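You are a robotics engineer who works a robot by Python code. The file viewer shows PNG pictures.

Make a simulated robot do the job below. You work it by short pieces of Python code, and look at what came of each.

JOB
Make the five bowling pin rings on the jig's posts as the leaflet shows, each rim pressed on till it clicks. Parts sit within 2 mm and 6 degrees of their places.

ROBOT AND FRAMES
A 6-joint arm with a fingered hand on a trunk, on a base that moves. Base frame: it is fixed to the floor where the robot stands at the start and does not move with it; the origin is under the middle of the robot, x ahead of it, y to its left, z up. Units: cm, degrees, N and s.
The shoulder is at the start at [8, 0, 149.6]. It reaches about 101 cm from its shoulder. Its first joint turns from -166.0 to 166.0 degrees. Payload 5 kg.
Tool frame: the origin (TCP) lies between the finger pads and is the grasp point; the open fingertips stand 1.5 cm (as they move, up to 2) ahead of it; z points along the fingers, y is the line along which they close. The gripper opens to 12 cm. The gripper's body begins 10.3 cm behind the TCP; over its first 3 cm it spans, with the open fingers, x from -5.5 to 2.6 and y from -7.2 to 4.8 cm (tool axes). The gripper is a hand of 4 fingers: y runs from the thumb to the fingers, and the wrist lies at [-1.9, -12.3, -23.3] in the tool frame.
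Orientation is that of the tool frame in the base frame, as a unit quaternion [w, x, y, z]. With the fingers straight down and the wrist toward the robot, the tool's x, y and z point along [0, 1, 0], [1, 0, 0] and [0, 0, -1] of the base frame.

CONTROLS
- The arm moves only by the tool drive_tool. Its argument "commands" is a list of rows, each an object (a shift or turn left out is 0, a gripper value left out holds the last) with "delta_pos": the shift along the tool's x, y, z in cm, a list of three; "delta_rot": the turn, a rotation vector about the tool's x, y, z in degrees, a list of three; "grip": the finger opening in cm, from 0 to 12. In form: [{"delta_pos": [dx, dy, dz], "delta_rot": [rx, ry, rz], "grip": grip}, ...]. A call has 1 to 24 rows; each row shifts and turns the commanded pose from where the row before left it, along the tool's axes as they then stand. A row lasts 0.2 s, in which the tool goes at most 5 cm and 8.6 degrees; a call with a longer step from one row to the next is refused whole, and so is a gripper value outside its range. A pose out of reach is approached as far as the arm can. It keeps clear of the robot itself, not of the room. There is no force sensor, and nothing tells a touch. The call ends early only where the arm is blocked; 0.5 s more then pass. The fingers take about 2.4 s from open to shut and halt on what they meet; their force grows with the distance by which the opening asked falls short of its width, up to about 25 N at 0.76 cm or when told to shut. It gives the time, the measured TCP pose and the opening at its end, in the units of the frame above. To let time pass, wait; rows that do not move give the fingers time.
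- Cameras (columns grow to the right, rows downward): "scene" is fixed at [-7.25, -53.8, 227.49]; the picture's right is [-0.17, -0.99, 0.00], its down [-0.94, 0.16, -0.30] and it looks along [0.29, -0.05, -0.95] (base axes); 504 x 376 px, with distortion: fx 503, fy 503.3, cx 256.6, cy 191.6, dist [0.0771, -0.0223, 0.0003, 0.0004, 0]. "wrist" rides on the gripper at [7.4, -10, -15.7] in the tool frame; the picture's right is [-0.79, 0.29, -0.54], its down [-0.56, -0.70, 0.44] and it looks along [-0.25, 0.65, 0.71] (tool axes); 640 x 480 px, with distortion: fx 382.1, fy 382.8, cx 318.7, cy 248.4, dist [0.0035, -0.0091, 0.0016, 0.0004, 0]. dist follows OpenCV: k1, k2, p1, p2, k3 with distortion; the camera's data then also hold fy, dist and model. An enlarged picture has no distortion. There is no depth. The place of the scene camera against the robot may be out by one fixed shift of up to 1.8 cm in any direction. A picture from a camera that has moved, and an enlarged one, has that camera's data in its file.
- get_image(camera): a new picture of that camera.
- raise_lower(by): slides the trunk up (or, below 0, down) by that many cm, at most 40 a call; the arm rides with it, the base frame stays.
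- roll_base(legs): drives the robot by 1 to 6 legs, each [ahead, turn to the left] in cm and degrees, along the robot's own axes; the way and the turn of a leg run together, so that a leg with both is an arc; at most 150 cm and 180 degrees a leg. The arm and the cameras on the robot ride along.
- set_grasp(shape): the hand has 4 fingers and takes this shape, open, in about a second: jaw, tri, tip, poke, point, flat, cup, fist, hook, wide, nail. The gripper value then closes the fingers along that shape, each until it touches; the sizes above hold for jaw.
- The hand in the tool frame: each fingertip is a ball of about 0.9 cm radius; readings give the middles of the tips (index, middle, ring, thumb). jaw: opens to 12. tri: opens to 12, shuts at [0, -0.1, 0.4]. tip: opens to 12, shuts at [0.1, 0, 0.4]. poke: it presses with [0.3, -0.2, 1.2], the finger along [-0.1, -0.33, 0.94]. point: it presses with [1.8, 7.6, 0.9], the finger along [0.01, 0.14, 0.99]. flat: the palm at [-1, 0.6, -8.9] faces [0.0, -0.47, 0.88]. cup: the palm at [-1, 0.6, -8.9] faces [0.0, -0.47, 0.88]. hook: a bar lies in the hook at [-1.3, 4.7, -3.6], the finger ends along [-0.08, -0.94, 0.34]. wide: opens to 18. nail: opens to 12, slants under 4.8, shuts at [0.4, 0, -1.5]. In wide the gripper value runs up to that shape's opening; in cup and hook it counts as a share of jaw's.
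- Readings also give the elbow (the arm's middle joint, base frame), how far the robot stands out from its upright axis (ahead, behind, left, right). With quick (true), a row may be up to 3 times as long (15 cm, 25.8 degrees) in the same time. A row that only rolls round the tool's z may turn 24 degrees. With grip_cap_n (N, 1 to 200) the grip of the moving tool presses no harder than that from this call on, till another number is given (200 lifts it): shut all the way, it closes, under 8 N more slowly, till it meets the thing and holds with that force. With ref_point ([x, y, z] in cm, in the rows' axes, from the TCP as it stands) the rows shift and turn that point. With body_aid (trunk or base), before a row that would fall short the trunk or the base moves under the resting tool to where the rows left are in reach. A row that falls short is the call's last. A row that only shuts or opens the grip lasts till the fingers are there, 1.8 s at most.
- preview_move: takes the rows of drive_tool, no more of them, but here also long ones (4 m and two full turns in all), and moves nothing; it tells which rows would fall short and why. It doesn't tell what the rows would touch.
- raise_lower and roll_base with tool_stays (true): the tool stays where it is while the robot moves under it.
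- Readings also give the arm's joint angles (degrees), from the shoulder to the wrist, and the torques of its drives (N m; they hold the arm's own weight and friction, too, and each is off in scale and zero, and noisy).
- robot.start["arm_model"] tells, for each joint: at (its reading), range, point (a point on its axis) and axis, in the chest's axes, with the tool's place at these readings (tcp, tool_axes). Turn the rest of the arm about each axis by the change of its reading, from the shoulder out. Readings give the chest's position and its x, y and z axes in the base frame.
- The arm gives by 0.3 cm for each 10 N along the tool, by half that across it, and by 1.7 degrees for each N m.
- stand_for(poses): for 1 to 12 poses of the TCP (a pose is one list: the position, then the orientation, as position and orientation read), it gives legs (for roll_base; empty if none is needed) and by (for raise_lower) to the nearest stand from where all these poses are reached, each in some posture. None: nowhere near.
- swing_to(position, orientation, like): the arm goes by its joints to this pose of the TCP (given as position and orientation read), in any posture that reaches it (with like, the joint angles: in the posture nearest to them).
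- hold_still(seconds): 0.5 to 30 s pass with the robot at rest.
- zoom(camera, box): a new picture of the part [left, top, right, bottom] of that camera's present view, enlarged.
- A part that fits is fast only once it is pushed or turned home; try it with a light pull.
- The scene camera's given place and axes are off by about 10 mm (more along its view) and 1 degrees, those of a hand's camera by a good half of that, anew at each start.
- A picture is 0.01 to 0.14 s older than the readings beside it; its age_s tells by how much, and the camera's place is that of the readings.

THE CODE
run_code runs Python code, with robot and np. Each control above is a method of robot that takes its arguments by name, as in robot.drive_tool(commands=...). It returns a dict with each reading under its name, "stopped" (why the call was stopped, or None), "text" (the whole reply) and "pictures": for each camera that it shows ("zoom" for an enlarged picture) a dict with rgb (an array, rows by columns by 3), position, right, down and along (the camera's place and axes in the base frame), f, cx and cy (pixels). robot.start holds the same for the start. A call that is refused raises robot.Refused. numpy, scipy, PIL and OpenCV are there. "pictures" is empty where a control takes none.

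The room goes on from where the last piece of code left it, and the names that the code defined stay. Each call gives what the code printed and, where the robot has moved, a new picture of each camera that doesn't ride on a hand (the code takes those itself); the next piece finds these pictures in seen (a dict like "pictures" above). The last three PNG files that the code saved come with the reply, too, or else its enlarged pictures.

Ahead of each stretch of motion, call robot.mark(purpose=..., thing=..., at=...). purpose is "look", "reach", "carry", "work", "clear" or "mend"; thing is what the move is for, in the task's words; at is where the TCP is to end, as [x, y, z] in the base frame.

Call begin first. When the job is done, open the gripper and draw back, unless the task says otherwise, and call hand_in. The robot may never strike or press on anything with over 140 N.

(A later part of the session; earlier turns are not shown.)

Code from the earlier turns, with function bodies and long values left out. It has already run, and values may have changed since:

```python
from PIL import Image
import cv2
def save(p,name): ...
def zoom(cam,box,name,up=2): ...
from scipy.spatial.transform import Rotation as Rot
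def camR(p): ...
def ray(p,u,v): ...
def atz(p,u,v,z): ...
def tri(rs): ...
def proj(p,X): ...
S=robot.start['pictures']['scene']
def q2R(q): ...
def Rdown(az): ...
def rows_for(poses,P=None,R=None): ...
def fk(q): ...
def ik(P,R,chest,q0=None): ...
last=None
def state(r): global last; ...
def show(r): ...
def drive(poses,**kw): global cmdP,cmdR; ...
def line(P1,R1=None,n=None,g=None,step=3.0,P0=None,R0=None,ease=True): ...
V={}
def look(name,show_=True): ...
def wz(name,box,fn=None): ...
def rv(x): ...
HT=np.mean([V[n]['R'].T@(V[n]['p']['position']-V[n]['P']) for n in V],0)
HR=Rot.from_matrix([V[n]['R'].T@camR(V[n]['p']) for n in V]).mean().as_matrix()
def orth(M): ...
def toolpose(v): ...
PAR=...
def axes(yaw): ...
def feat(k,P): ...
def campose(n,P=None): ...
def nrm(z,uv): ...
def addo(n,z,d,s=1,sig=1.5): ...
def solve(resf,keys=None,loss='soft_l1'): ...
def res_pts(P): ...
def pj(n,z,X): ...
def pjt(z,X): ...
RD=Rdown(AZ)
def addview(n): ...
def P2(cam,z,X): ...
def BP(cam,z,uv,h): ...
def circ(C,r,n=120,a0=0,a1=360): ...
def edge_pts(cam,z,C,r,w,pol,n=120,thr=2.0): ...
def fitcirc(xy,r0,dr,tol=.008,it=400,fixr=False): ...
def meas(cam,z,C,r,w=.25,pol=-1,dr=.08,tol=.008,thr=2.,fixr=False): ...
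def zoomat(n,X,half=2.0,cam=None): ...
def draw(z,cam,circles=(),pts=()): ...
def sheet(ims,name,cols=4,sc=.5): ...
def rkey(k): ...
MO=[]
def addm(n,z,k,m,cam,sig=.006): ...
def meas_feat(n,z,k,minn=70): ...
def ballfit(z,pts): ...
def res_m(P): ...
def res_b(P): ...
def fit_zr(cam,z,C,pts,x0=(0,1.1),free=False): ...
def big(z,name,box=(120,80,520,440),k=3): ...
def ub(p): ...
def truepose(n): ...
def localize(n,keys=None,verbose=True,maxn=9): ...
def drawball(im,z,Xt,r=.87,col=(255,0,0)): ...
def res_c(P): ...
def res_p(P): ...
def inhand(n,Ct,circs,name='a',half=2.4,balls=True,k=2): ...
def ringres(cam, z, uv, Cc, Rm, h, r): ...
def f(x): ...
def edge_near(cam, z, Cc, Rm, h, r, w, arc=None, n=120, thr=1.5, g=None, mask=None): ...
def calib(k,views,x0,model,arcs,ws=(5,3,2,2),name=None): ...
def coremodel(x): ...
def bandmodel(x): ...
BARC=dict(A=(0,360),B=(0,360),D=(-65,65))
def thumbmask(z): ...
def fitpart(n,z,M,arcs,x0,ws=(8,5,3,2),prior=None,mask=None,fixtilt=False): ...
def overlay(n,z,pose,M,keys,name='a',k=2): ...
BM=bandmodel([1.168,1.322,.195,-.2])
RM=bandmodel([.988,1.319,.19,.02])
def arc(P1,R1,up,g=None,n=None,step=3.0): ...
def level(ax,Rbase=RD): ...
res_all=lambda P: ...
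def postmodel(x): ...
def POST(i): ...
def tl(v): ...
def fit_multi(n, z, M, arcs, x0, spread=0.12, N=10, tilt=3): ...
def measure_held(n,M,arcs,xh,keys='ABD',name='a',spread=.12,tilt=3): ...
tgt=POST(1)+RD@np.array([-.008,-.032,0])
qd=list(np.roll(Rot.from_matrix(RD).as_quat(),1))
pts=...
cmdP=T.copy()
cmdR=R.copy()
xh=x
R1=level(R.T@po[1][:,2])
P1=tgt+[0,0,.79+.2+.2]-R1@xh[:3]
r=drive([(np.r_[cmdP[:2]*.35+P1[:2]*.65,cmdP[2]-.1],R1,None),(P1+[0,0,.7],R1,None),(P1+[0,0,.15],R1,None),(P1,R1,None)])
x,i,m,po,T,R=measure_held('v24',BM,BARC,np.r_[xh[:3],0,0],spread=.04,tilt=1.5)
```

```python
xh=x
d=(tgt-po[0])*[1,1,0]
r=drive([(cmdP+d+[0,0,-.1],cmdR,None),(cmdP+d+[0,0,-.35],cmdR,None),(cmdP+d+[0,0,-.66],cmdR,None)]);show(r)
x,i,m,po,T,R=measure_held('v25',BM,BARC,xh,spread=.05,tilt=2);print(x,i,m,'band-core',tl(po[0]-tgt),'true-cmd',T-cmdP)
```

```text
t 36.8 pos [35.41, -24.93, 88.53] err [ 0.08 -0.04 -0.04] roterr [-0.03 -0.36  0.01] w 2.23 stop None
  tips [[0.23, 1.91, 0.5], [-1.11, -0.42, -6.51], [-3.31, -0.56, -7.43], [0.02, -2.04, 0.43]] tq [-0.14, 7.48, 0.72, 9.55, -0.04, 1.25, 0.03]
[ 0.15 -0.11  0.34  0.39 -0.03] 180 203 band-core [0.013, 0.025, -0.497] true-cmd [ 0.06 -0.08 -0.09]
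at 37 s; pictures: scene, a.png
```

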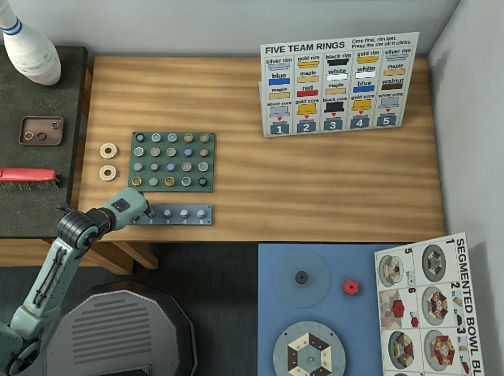

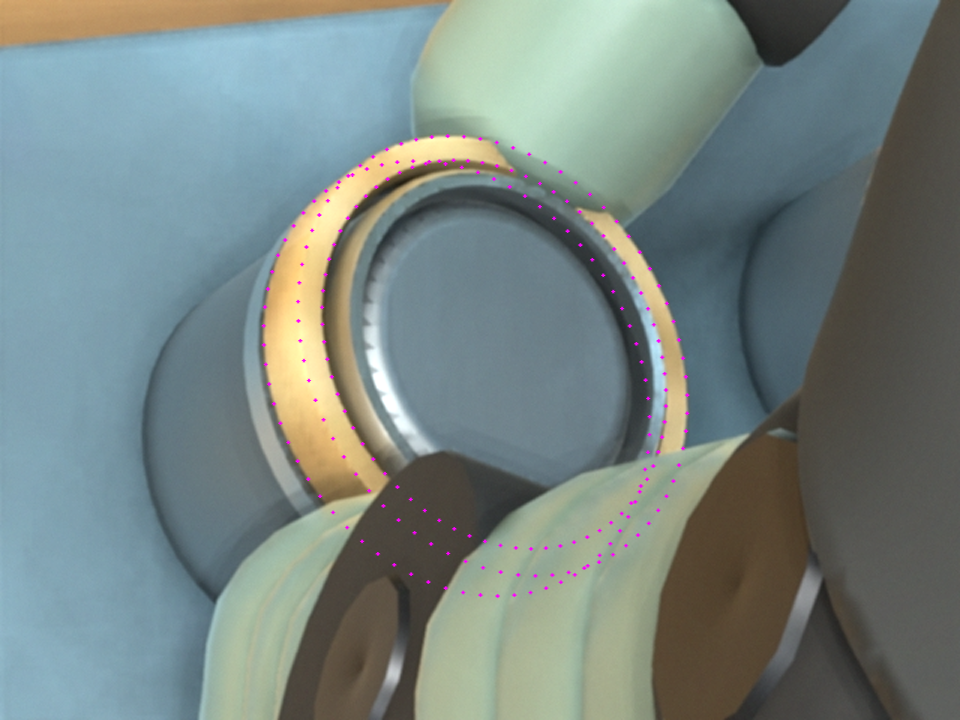

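```python
NV=[26]
def nv(): NV[0]+=1;return 'v%d'%NV[0]
def fl(v): return [round(float(a),2) for a in v]
OFF=np.array([.08,-.09,-.08])
def release(thing,post,M,arcs,h,name='a',g=3.7):
    robot.mark(purpose='clear',thing=thing,at=fl(cmdP+[0,0,2]))
    r=drive([(cmdP,cmdR,g)])
    n=nv();look(n,False);T,R=localize(n,verbose=False)
    z=zoomat(n,POST(post)+[0,0,h],1.9)
    x,i,m,po=fit_multi(n,z,M,arcs,np.r_[R.T@(POST(post)+[0,0,h]-T),0,0],.05,tilt=1.5)
    print('released',thing,'w',r['width'],'tilt',x[3:],i,m,'rel post',tl(po[0]-POST(post)),'want h',h)
    overlay(n,z,po,M,'AD',name=name,k=1.5);return po
def goto_pick(k,thing,pin,up=91.3):
    C=feat(k,PAR);pin=np.array(pin)
    robot.mark(purpose='reach',thing=thing,at=fl(C-RD@pin))
    r=drive(arc(C+[0,0,1.2]-RD@pin-OFF,RD,up))
    n=nv();look(n,False);T,R=localize(n);print('  hover: peg in tool',R.T@(C-T),r['text'].count('out of reach'))
    assert np.linalg.norm(R.T@(C-T)-pin-[0,0,1.2])<.5
    d=C-R@pin-T
    r=drive(line(cmdP+d+[0,0,-.04],n=2))
    n=nv();look(n,False);T,R=localize(n);print('  down: peg in tool',R.T@(C-T))
    return C,T,R
def close(C,T,R,pin,M,arcs,g=2.1,cap=4,name='b',keys='ABD'):
    d=C-R@np.array(pin)-T;P1=cmdP+d*(np.abs(d)>.05)
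    r=drive([(P1,RD,3.0),(P1,RD,g)],grip_cap_n=cap);show(r)
    n=nv();look(n,False);T,R=localize(n,verbose=False)
    z=zoomat(n,C,1.75);V[n]['zh']=z
    x,i,m,po=fit_multi(n,z,M,arcs,np.r_[R.T@(C-T),0,0],.06,tilt=2)
    print('  closed: part in tool',x,i,m,'part-peg',tl(po[0]-C));overlay(n,z,po,M,keys,name=name,k=1.5)
    return x,R.T@po[1][:,2]
po=release('maple band',1,BM,dict(A=(-100,100),B=(0,360),D=(-65,65)),.385)
BPIN=[0.12,-0.11,0.36]
C,T,R=goto_pick((2,2),'blue band',BPIN)
xh,ax=close(C,T,R,BPIN,BM,BARC)
```

```text
released maple band w 3.54 tilt [ 0.05 -0.01] 215 228 rel post [-0.014, -0.011, -0.418] want h 0.385
v28 13 feats rms 0.58 true-cmd [ 0.06  0.   -0.13] rot vs RD [ 0.24 -0.19 -0.06] true-read [-0.   -0.1  -0.07]
  hover: peg in tool [ 0.08 -0.02  1.51] 0
v29 13 feats rms 0.7 true-cmd [ 0.08  0.03 -0.12] rot vs RD [ 0.06 -0.17 -0.04] true-read [-0.08  0.03  0.06]
  down: peg in tool [ 0.09 -0.1   0.34]
t 42.5 pos [47.95, -36.73, 87.73] err [ 0.16  0.01 -0.17] roterr [-0.03 -0.25  0.01] w 2.64 stop None
  tips [[0.15, 2.05, 0.38], [-1.13, -0.5, -6.04], [-3.28, -0.82, -6.86], [-0.01, -2.07, 0.28]] tq [-0.48, 17.84, 0.43, 9.95, -0.12, 1.17, 0.04]
  closed: part in tool [ 0.09 -0.05  0.3   0.88  0.07] 168 186 part-peg [0.005, 0.038, -0.034]
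at 42 s; pictures: scene, a.png, b.png
```

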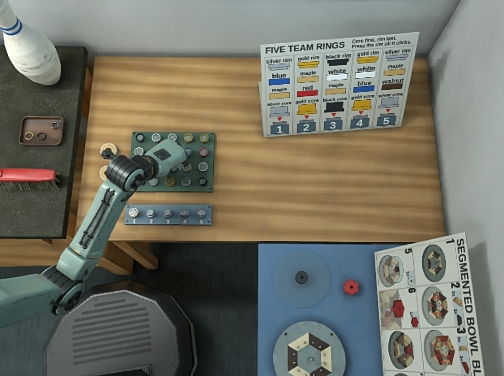

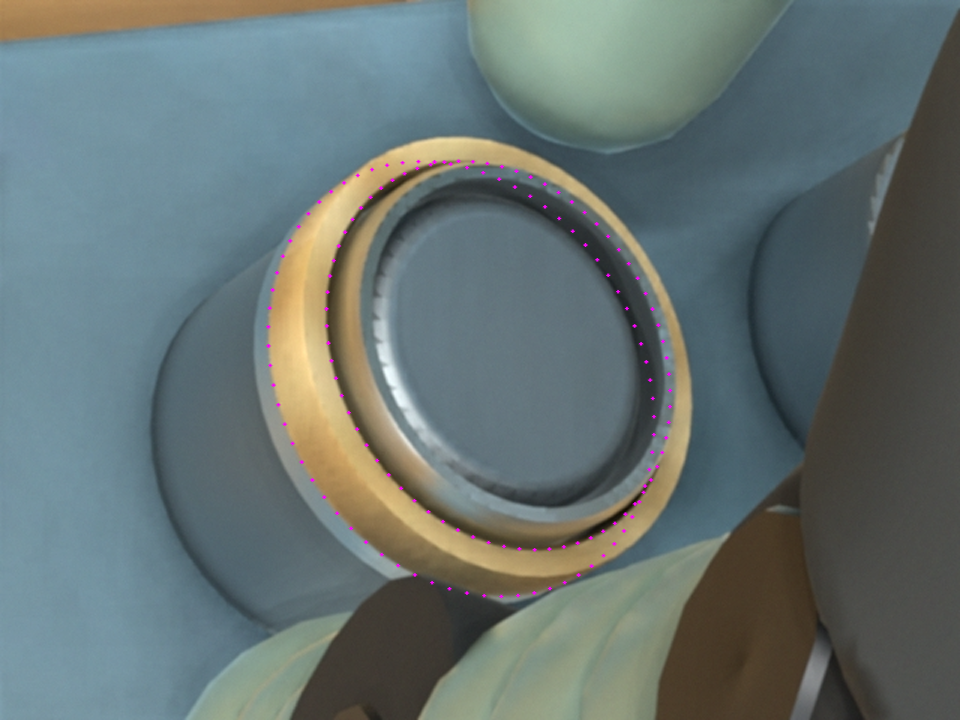

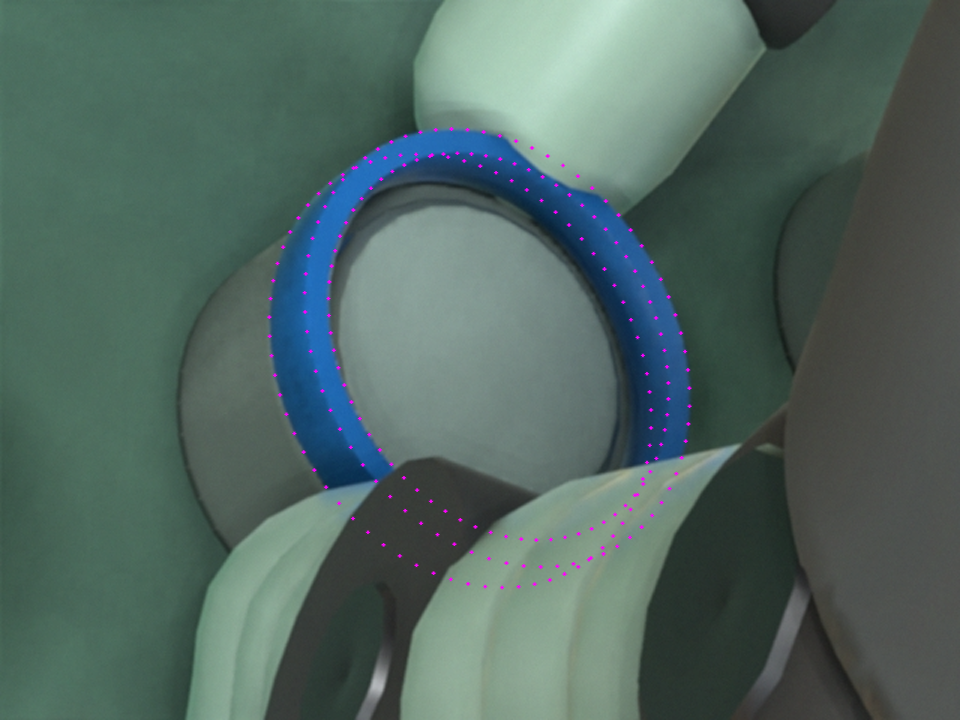

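```python
POFF={i:np.array([.05,-.07,-.09]) for i in range(1,6)}
def carry(thing,post,xh,ax,h,M,arcs,up=91.3,keys='ABD',name='a',lat=(0,0),spread=.06):
    R1=level(ax);tgt=POST(post)+RD@np.r_[lat,0]
    robot.mark(purpose='carry',thing=thing,at=fl(tgt+[0,0,h-.5]-R1@xh[:3]))
    r=drive(arc(tgt+[0,0,h]-R1@xh[:3]-POFF[post],R1,up));show(r)
    assert 'out of reach' not in r['text']
    x,i,m,po,T,R=measure_held(nv(),M,arcs,np.r_[xh[:3],0,0],keys=keys,name=name,spread=spread,tilt=2)
    print('  hover: in tool',x,i,m,'rel target',tl(po[0]-tgt),'true-cmd',T-cmdP);POFF[post]=.5*POFF[post]+.5*(T-cmdP)
    return x,po,tgt,i/m
def lower(x,po,tgt,h,M,arcs,keys='ABD',name='b',gain=1.0,n=3):
    d=(tgt-po[0])*[1,1,0]*gain;dz=tgt[2]+h-po[0][2]
    fr={1:[1],2:[.25,1],3:[.12,.5,1]}[n]
    r=drive([(cmdP+d+[0,0,dz*f],cmdR,None) for f in fr])
    x,i,m,po,T,R=measure_held(nv(),M,arcs,x,keys=keys,name=name,spread=.04,tilt=2)
    print('  lowered: in tool',x,i,m,'rel target',tl(po[0]-tgt),'w',r['width'],'tq',r['joint torques']);return x,po
x,po,tgt,q=carry('blue band',1,xh,ax,1.2,BM,BARC,lat=(-.01,-.02))
```

```text
t 44.6 pos [35.51, -24.58, 89.07] err [ 0.17  0.22 -0.16] roterr [ 0.12 -0.14  0.12] w 2.61 stop None
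  tips [[0.15, 2.05, 0.38], [-1.04, -0.45, -6.54], [-3.25, -0.68, -7.46], [-0.01, -2.07, 0.28]] tq [-0.82, 7.32, 0.32, 9.43, -0.19, 1.27, 0.27]
  hover: in tool [ 0.08 -0.05  0.3   0.22 -0.19] 184 195 rel target [0.14, -0.13, -1.178] true-cmd [ 0.07  0.12 -0.1 ]
at 45 s; pictures: scene, a.png
```

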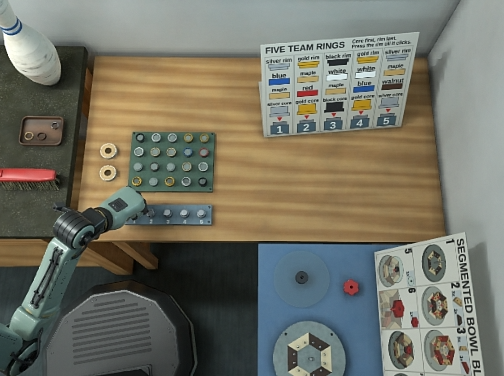

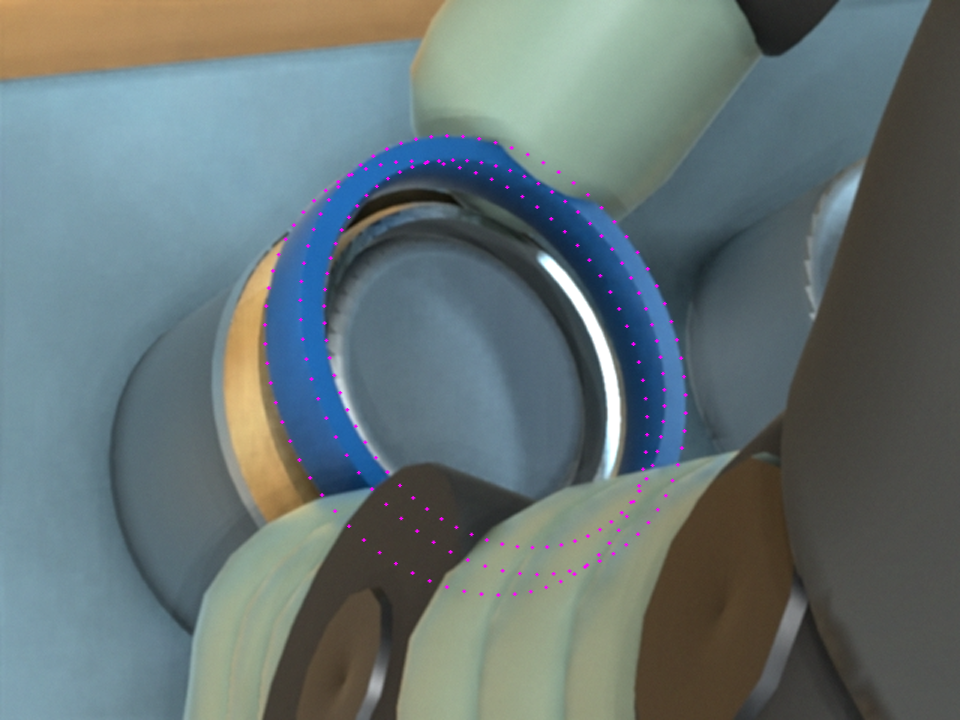

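```python
x,po=lower(x,po,tgt,1.08,BM,BARC,n=2,name='a')
off=np.linalg.norm((po[0]-tgt)[:2]);print(off)
if off<.09: x,po=lower(x,po,tgt,.83,BM,BARC,n=2)
```

```text
lowered: in tool [ 0.09 -0.05  0.3   0.26 -0.17] 183 195 rel target [-0.057, 0.008, -1.149] w 2.61 tq [0.02, 7.1, 1.35, 9.23, -0.08, 1.22, -0.01]
0.057426787418295065
  lowered: in tool [ 0.11 -0.08  0.26  0.31  0.87] 181 196 rel target [-0.039, -0.022, -0.888] w 2.61 tq [0.47, 7.2, 0.77, 9.03, -0.1, 1.25, 0.06]
at 46 s; pictures: scene, a.png, b.png
```

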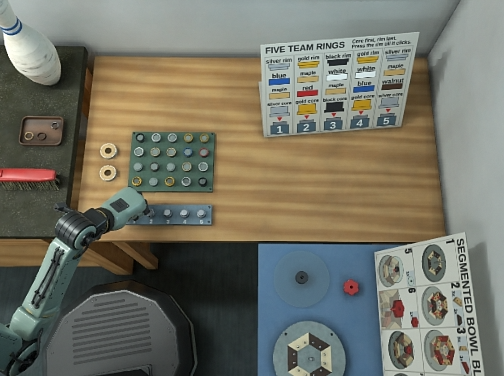

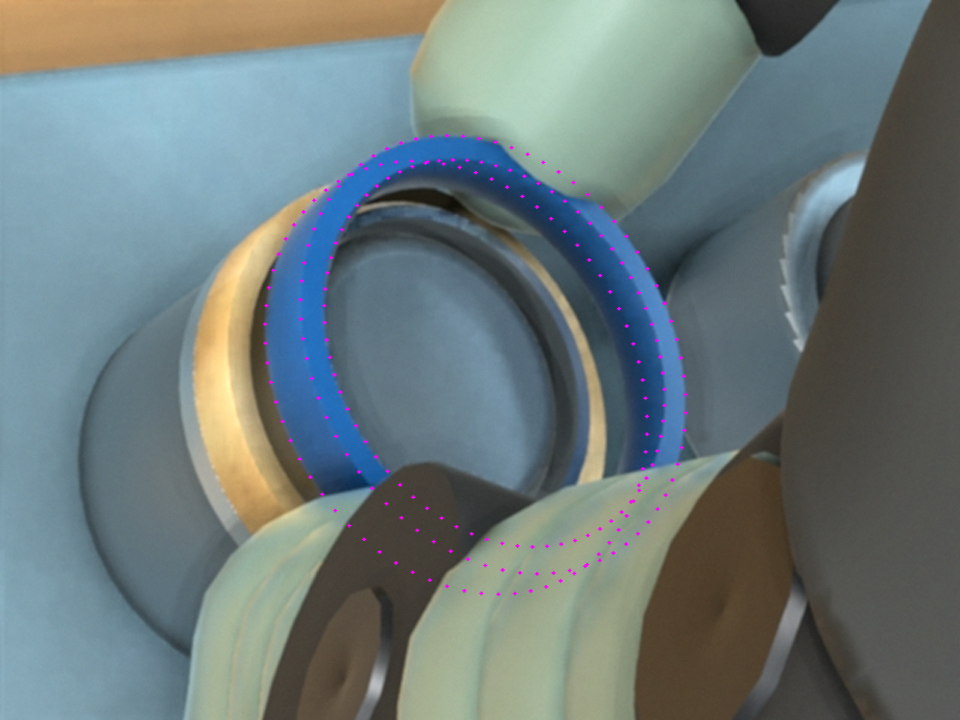

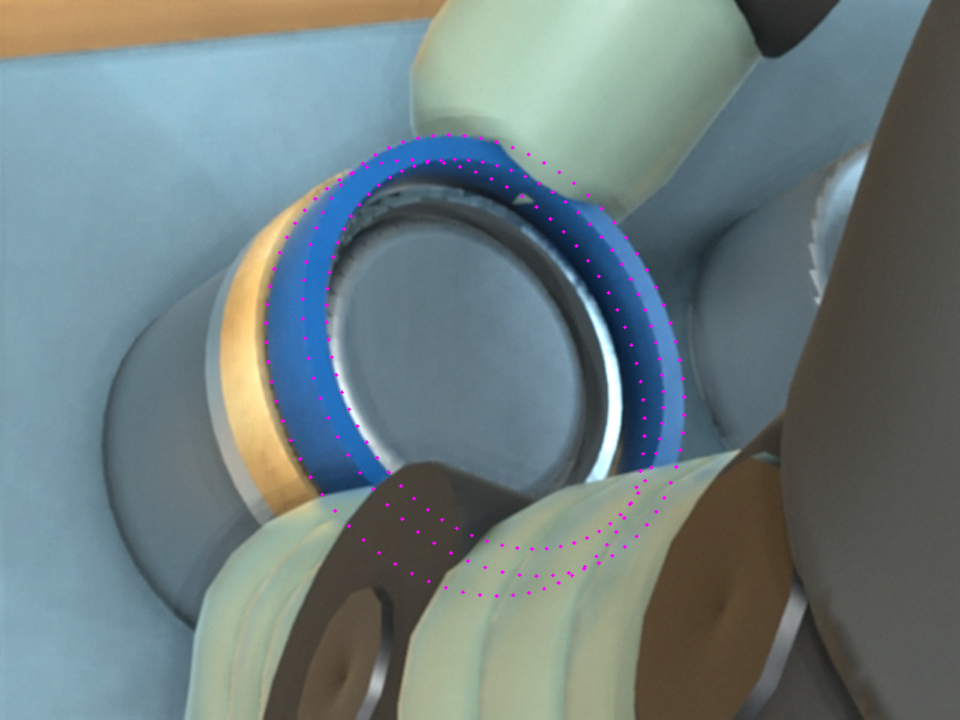

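```python
r=drive([(cmdP+[0,0,-.08],cmdR,None)])
po=release('blue band',1,BM,BARC,.8)
RPIN=[0.12,-0.09,0.46]
C,T,R=goto_pick((0,1),'silver rim',RPIN)
xh,ax=close(C,T,R,RPIN,RM,BARC)
```

```text
released blue band w 3.9 tilt [ 0.08 -0.16] 253 278 rel post [-0.07, 0.041, -0.808] want h 0.8
v35 6 feats rms 0.42 true-cmd [ 0.05  0.04 -0.16] rot vs RD [-0.26 -0.3   0.08] true-read [-0.03 -0.    0.03]
  hover: peg in tool [0.07 0.02 1.58] 0
v36 5 feats rms 0.5 true-cmd [ 0.02 -0.07 -0.18] rot vs RD [-0.22 -0.27  0.1 ] true-read [-0.03  0.13  0.01]
  down: peg in tool [ 0.22 -0.16  0.4 ]
t 53.3 pos [57.64, -33.48, 87.88] err [-0.01 -0.07 -0.2 ] roterr [-0.28 -0.23  0.12] w 2.31 stop None
  tips [[0.17, 2.03, 0.46], [-1.1, -0.4, -6.12], [-3.28, -0.77, -7.13], [-0.1, -2.15, 0.28]] tq [-0.16, 21.82, 1.66, 9.12, -0.39, 1.05, 0.04]
  closed: part in tool [ 0.17 -0.12  0.32 -1.33  0.39] 195 215 part-peg [0.027, -0.027, -0.112]
at 53 s; pictures: scene, a.png, b.png
```

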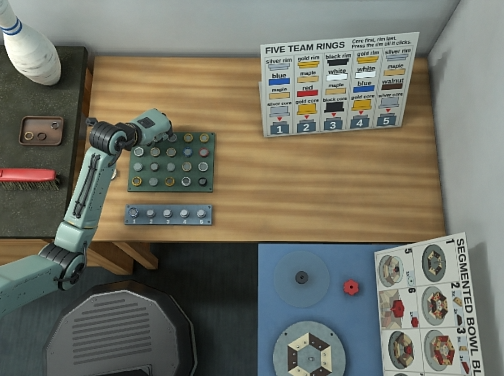

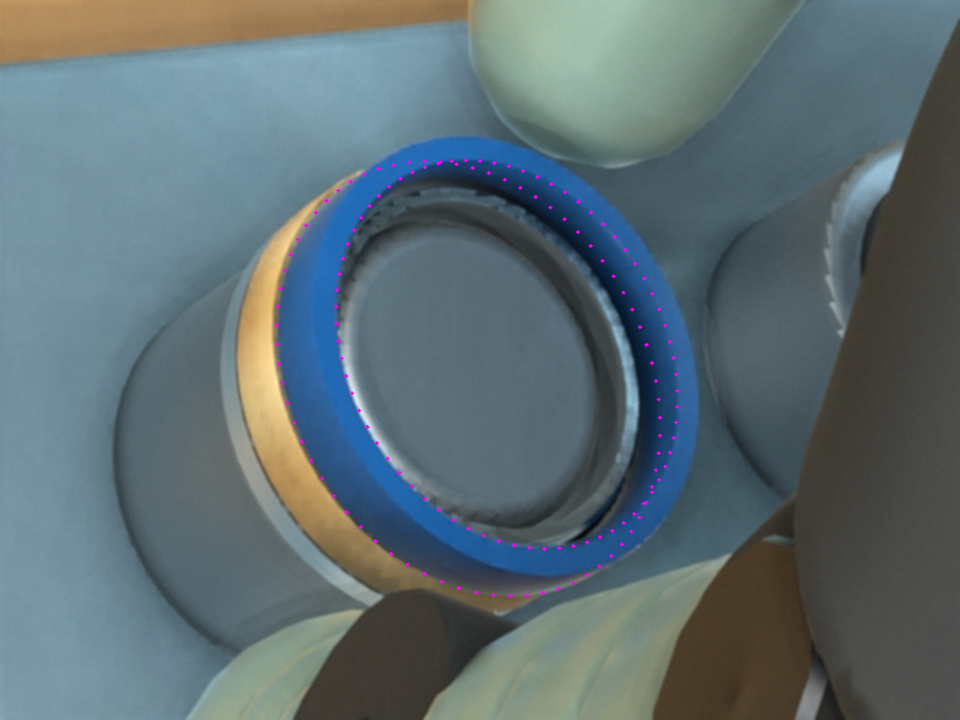

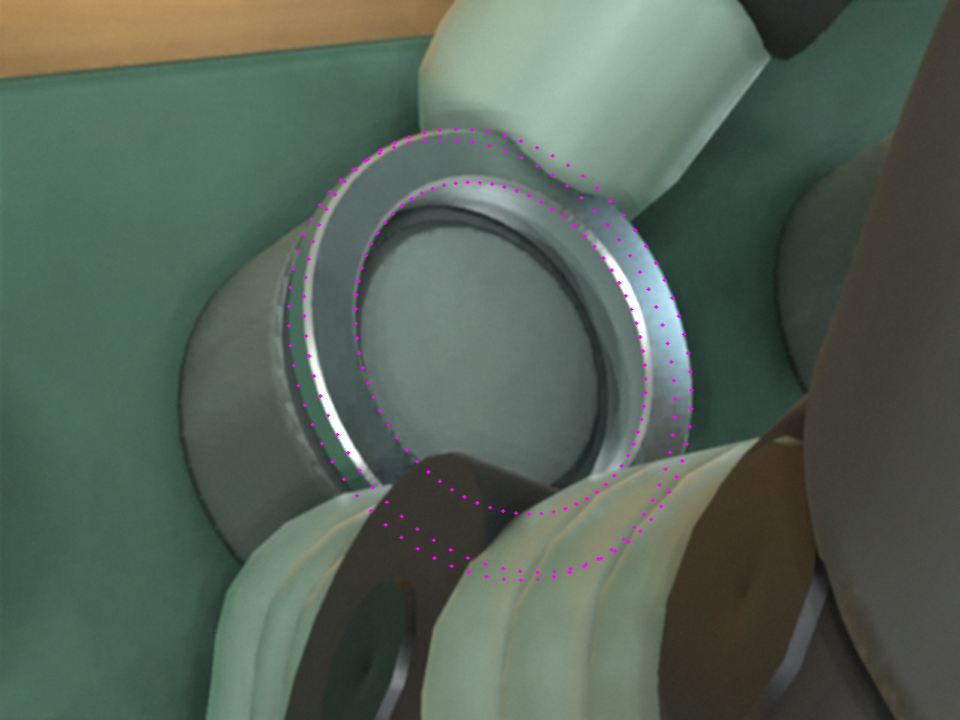

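```python
RARC=dict(A=(0,360),B=(70,290),D=(-65,65))
x,po,tgt,q=carry('silver rim',1,xh,ax,1.45,RM,RARC,lat=(-.035,.005))
```

```text
t 55.6 pos [35.25, -25.03, 89.45] err [-0.05  0.01 -0.06] roterr [-0.12 -0.05  0.02] w 2.17 stop None
  tips [[0.11, 2.09, 0.47], [-1.1, -0.44, -5.61], [-3.31, -0.84, -6.44], [-0.1, -2.15, 0.28]] tq [0.22, 7.58, 1.55, 8.57, -0.29, 1.01, 0.09]
  hover: in tool [ 0.15 -0.08  0.73 -0.11 -0.85] 82 112 rel target [-0.136, 0.053, -1.104] true-cmd [-0.   -0.06 -0.03]
at 56 s; pictures: scene, a.png
```

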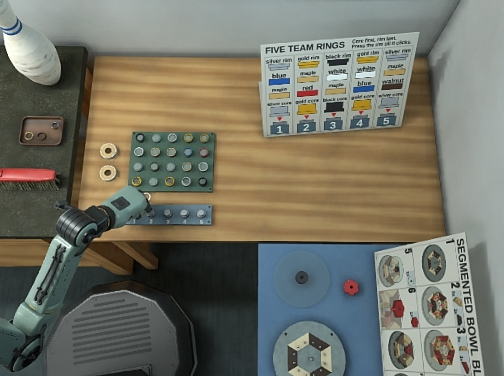

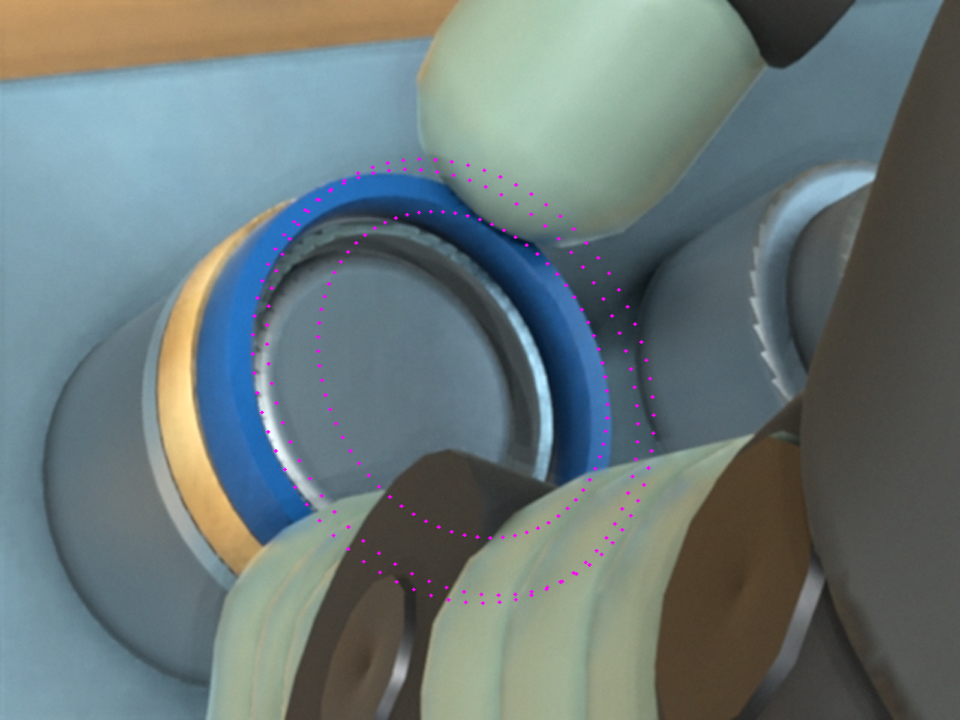

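```python
n=list(V)[-1];save(V[n]['p'],'a.png')
zoom('scene',[122,172,206,235],'b')
zoom('scene',[126,126,218,195],'c')
```

```text
at 56 s; pictures: a.png, b.png, c.png
```

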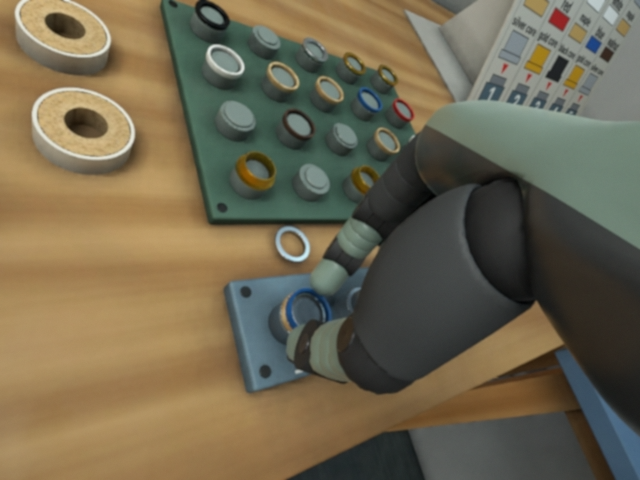

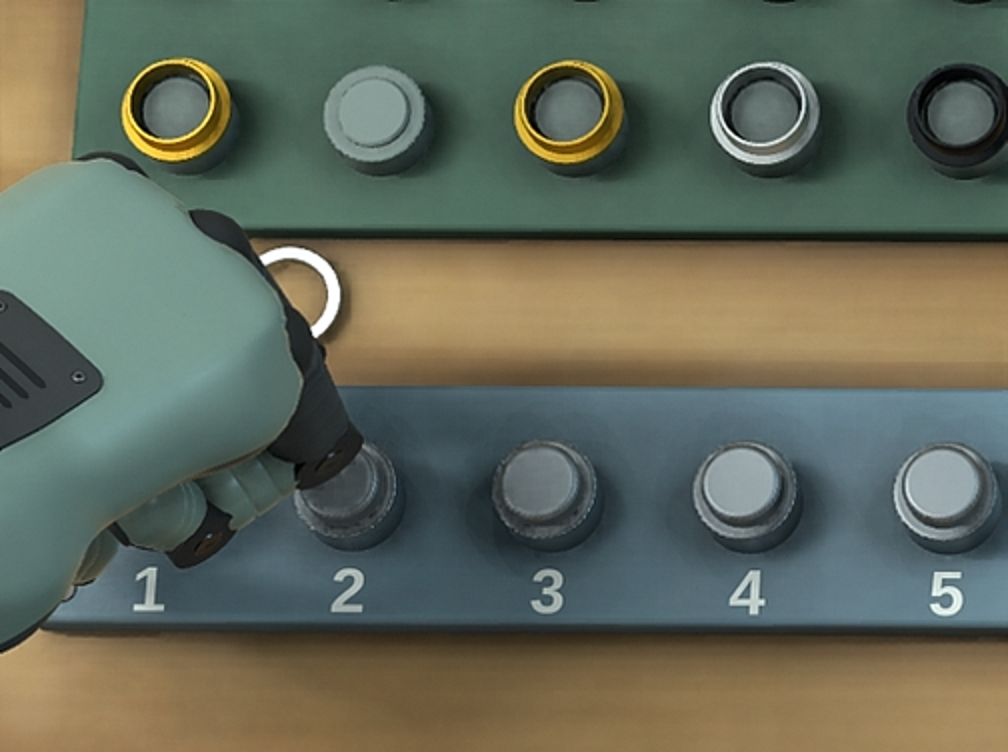

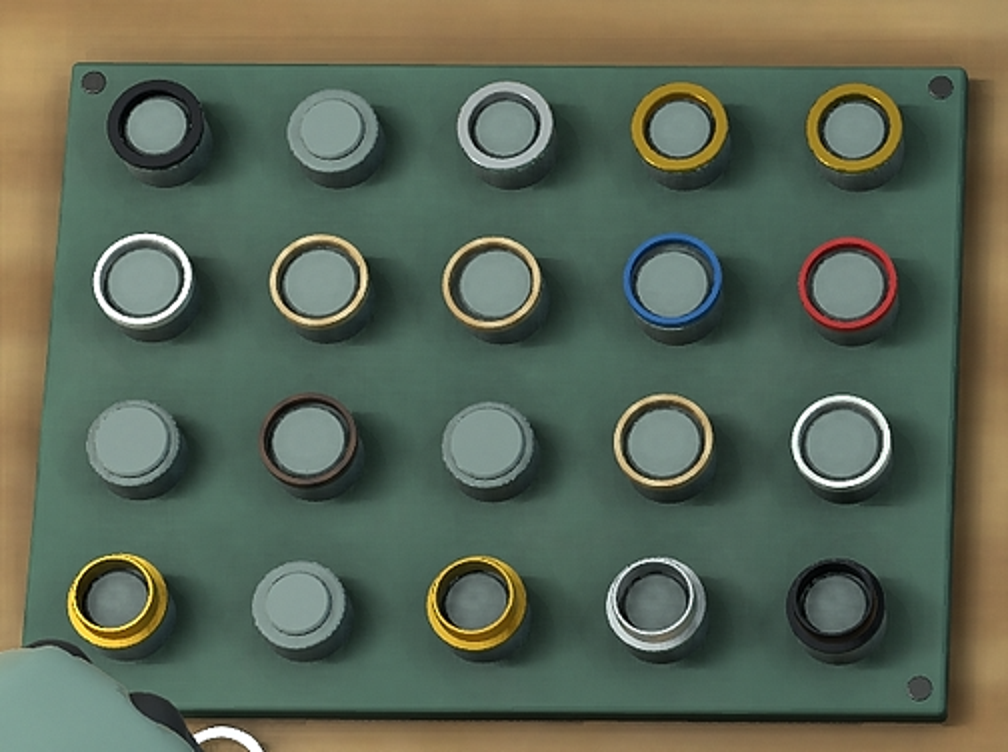

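```python
cam=campose(n);T,R=truepose(n)
p=dict(V[n]['p']);p['position']=cam[0];p['right'],p['down'],p['along']=cam[1].T
Cr=atz(p,293,244,85.85);print(Cr)
z=zoomat(n,Cr,1.9)
x,i,m,po=fit_multi(n,z,RM,RARC,np.r_[R.T@(Cr-[0,0,.19]-T),0,0],.1,tilt=2);print(po[0],po[1][:,2],i,m)
overlay(n,z,po,RM,'ABD')
Cr=po[0].copy()
u,v=axes(PAR['jig'][3]);print('from tray screw line',(Cr-PAR['sBL'])@v,'to jig screw line',(PAR['jTL']-Cr)@v)
for az in (-92,-99):
    print(robot.preview_move(commands=rows_for([(Cr+[0,0,5],Rdown(az),None),(Cr-[0,0,1],Rdown(az),None),(POST(1)+[0,0,1],Rdown(az),None)]))['text'].split('\n')[0])
```

```text
[ 40.17 -27.89  85.85]
[ 40.33 -28.2   85.27] [-0. -0.  1.] 193 236
from tray screw line 2.302788296560772 to jig screw line 3.1891385035294406
every row is in reach
every row is in reach
at 56 s; pictures: scene, a.png
```

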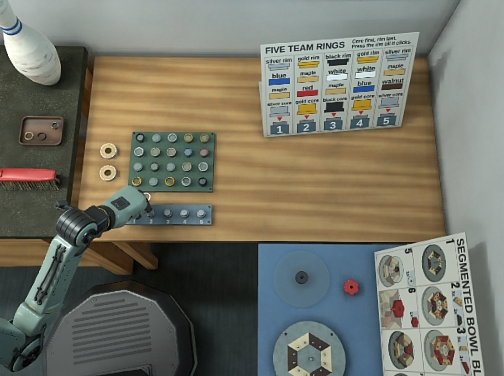

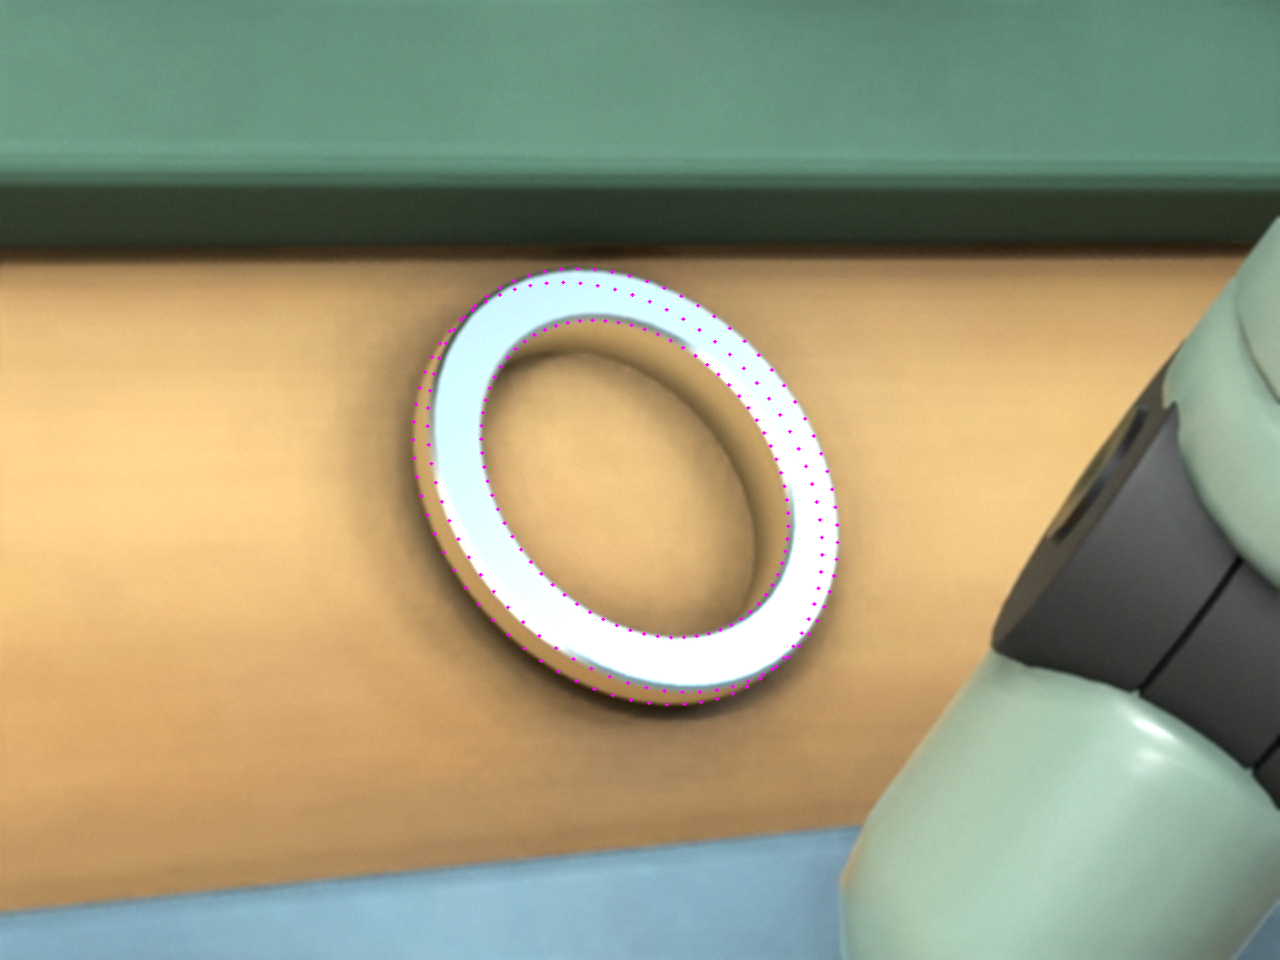

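```python
Cr=np.array([40.29,-28.08,85.42])
robot.mark(purpose='mend',thing='silver rim',at=fl(Cr+[0,0,-.5]))
RN=Rdown(-98)
P0=cmdP.copy();path=line([40.0,-27.8,91.5],RN,n=9)
path=[(np.r_[p[:2] if i else P0[:2],max(p[2],min(91.5,P0[2]+1.1*(i+1)))],R_,g) for i,(p,R_,g) in enumerate(path)]
r=drive(path);show(r)
r=state(robot.set_grasp(shape='nail'));print(r['fingertips'],r['width'])
r=drive([(cmdP,RN,3.7)]);show(r)
n=nv();look(n);T,R=localize(n);print(R.T@(Cr-T))
z=robot.zoom(camera='wrist',box=[240,230,440,380])['pictures']['zoom']
im=np.clip(z['rgb']*1.4,0,255).astype(np.uint8)
for i in(0,3): drawball(im,z,last['fingertips'][i],.9)
Image.fromarray(cv2.resize(im,None,fx=2,fy=2,interpolation=cv2.INTER_CUBIC)).save('a.png')
zs=zoomat('S',T,6);save(zs,'b.png')
```

```text
t 57.8 pos [39.89, -27.9, 91.47] err [-0.11 -0.1  -0.03] roterr [-0.13 -0.22  0.26] w 2.08 stop None
  tips [[0.14, 1.99, 0.57], [-1.1, -0.44, -5.61], [-3.31, -0.84, -6.44], [-0.1, -2.15, 0.28]] tq [0.15, 13.95, 0.61, 7.39, -1.03, 0.66, -0.01]
[[-0.03, 6.23, 0.5], [-1.1, -0.44, -5.61], [-3.31, -0.84, -6.44], [0.02, -6.74, 0.24]] 11.09
t 60.9 pos [39.89, -27.9, 91.49] err [-0.11 -0.1  -0.01] roterr [-0.02 -0.23  0.14] w 3.7 stop None
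  tips [[0.31, 2.74, -1.46], [-1.15, -0.34, -5.63], [-3.32, -0.82, -6.63], [0.31, -2.93, -1.57]] tq [-0.63, 13.41, 0.66, 7.98, -0.96, 0.64, 0.03]
v39 17 feats rms 0.43 true-cmd [-0.16 -0.04 -0.1 ] rot vs RD [-0.07 -0.12 48.08] true-read [-0.05  0.06 -0.09]
[0.49 0.16 5.98]
at 61 s; pictures: scene, v39.png, a.png, b.png
```

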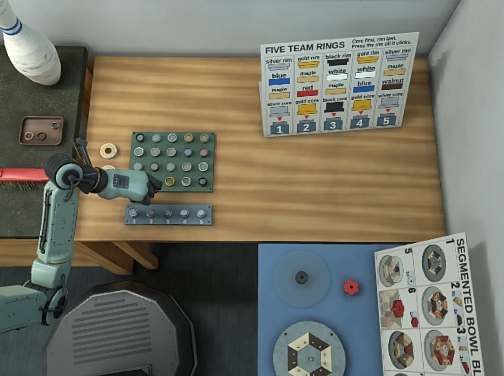

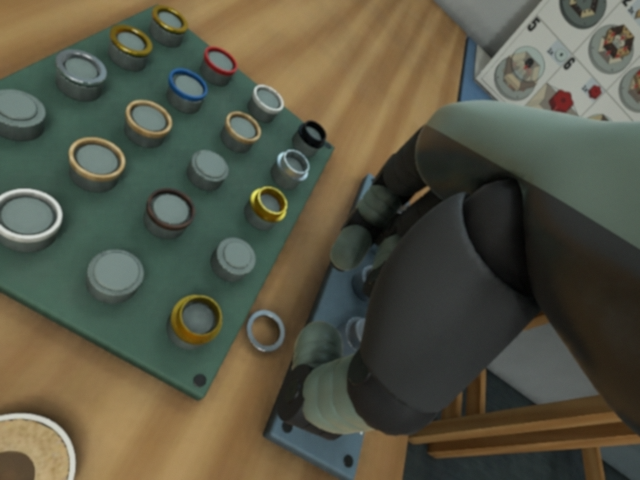

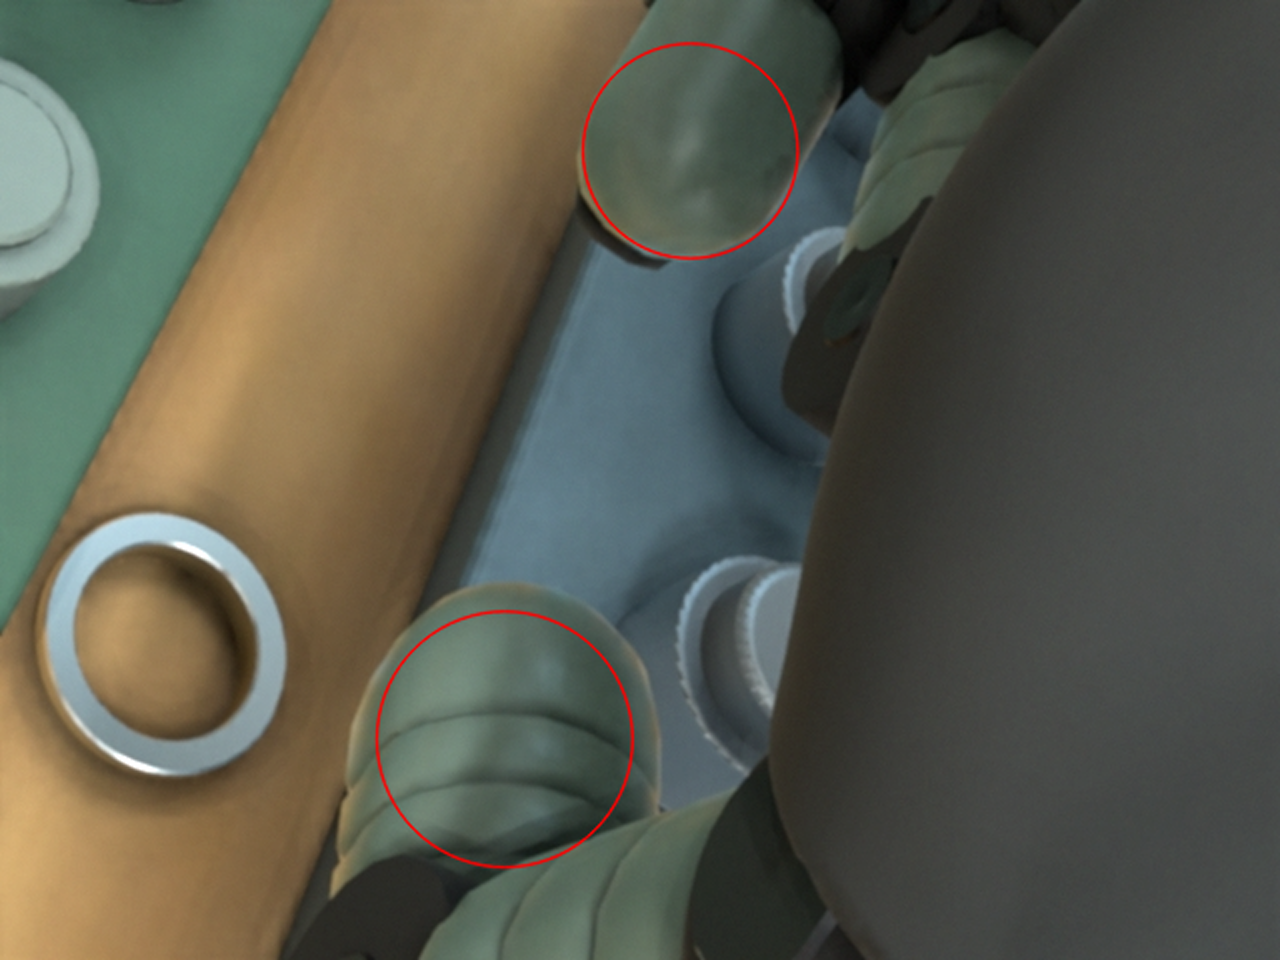

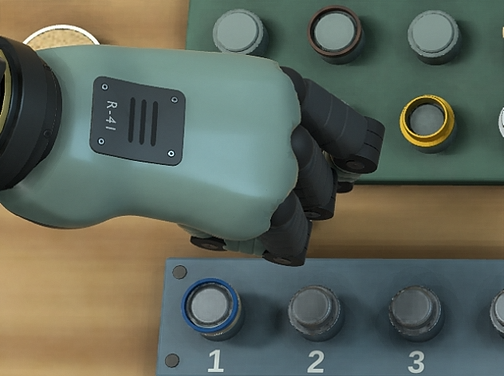

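```python
z=robot.zoom(camera='wrist',box=[296,220,403,300])['pictures']['zoom']
im=np.clip(z['rgb']*2.,0,255).astype(np.uint8);Image.fromarray(cv2.resize(im,None,fx=2,fy=2,interpolation=cv2.INTER_CUBIC)).save('a.png')
zn=z
use=['S','v1','v2','v3','v4','v5','v7','v9','v12','v18','v24','v28','v29','v35',n]
MOall=MO[:];MO[:]=[o for o in MOall if o[0] in use]
keys=[k for k in PAR if not(k[:2] in('t_','r_') and k[2:] not in use)]
old={k:PAR[k].copy() for k in PAR}
s,sd=solve(res_all,keys)
for k in ['he_t','he_r','tray','jig','jTL','sTL']: print(k,np.round(PAR[k],3).tolist(),sd[k],'was',old[k])
print(res_c(PAR),res_b(PAR),np.array([PAR['t_'+u] for u in use[1:]]))
```

```text
he_t [-0.67, -0.734, 0.179] [0.05 0.05 0.07] was [-0.61 -0.74  0.16]
he_r [-0.376, -0.302, 0.476] [0.07 0.06 0.09] was [-0.43 -0.25  0.56]
tray [58.523, -28.616, 87.438, -9.321] [0.04 0.05 0.08 0.11] was [ 58.52 -28.61  87.44  -9.41]
jig [35.419, -24.817, 88.32, -9.361] [0.05 0.05 0.08 0.16] was [ 35.42 -24.77  88.32  -9.46]
jTL [37.944, -23.114, 86.271] [0.04 0.05 0.08] was [ 37.95 -23.07  86.27]
sTL [60.759, -26.76, 86.077] [0.04 0.06 0.08] was [ 60.76 -26.76  86.09]
[ 0.69 -1.41] [-0.26 -0.52 -0.07  0.65 -0.43 -0.41] [[ 0.07  0.06 -0.03]
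 [-0.01 -0.01 -0.01]
 [-0.01  0.01  0.05]
 [-0.04  0.08  0.1 ]
 [-0.03 -0.08 -0.02]
 [-0.   -0.03  0.05]
 [-0.02 -0.   -0.09]
 [ 0.04 -0.05 -0.11]
 [ 0.03 -0.03  0.05]
 [-0.04  0.02  0.01]
 [ 0.04 -0.09 -0.07]
 [-0.04  0.05  0.07]
 [ 0.    0.03  0.03]
 [-0.    0.03 -0.07]]
at 61 s; pictures: a.png
```

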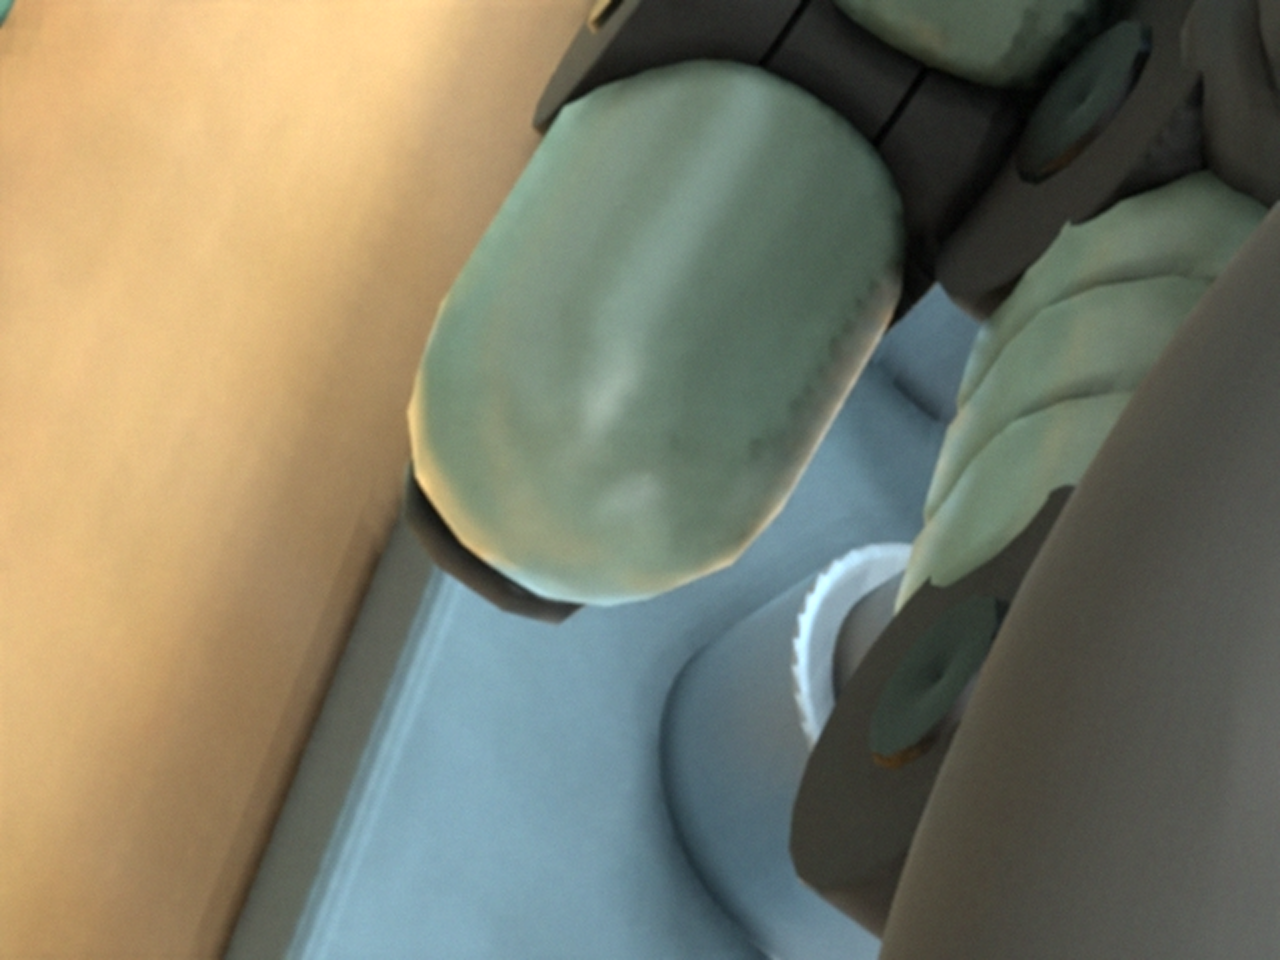

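```python
def tool_ray(z,uv):
    d=HR@rv(PAR['he_r'])@np.r_[nrm(z,uv)[0],1];return HT+PAR['he_t'],d
for uv in ((470,585),(405,515),(558,622),(590,420)):
    o,d=tool_ray(zn,np.array(uv)/2)
    print(uv,[np.round(o+d*(xx-o[0])/d[0],2).tolist() for xx in(.8,.35,.2,-.1)])
def relocal(n):
    def rf(P):
        c0=campose(n,P);o=[]
        for nn,k,xy,rr,sg in MOall:
            if nn==n: c=(feat(k,P)-c0[0])@c0[1];o+=list((c[:2]/c[2]-xy)/sg)
        return np.array(o)
    solve(rf,['t_'+n,'r_'+n])
T,R=truepose(n);z=zoomat(n,Cr,1.9)
x,i,m,po=fit_multi(n,z,RM,RARC,np.r_[R.T@(Cr-T),0,0],.1,tilt=1);print(po[0],i,m)
o1=campose(n)[0];o0=campose('v38')[0]
c0=np.array([40.33,-28.2,85.27]);a=(c0-o0)/np.linalg.norm(c0-o0);b=(po[0]-o1)/np.linalg.norm(po[0]-o1)
print(tri([(o0,a),(o1,b)]))
zs=zoomat('S',Cr,3);save(zs,'b.png')
```

```text
(470, 585) [[0.8, 1.08, -1.75], [0.35, 1.97, -0.73], [0.2, 2.26, -0.39], [-0.1, 2.85, 0.29]]
(405, 515) [[0.8, 2.01, -0.83], [0.35, 2.96, 0.27], [0.2, 3.28, 0.63], [-0.1, 3.91, 1.36]]
(558, 622) [[0.8, 0.38, -2.68], [0.35, 1.22, -1.72], [0.2, 1.49, -1.4], [-0.1, 2.05, -0.77]]
(590, 420) [[0.8, 1.67, -2.36], [0.35, 2.6, -1.38], [0.2, 2.91, -1.06], [-0.1, 3.53, -0.41]]
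[ 40.34 -28.27  85.21] 219 236
(array([ 40.35, -28.25,  85.22]), [np.float64(0.00915861378374693), np.float64(0.009158613783751953)])
at 61 s; pictures: b.png
```

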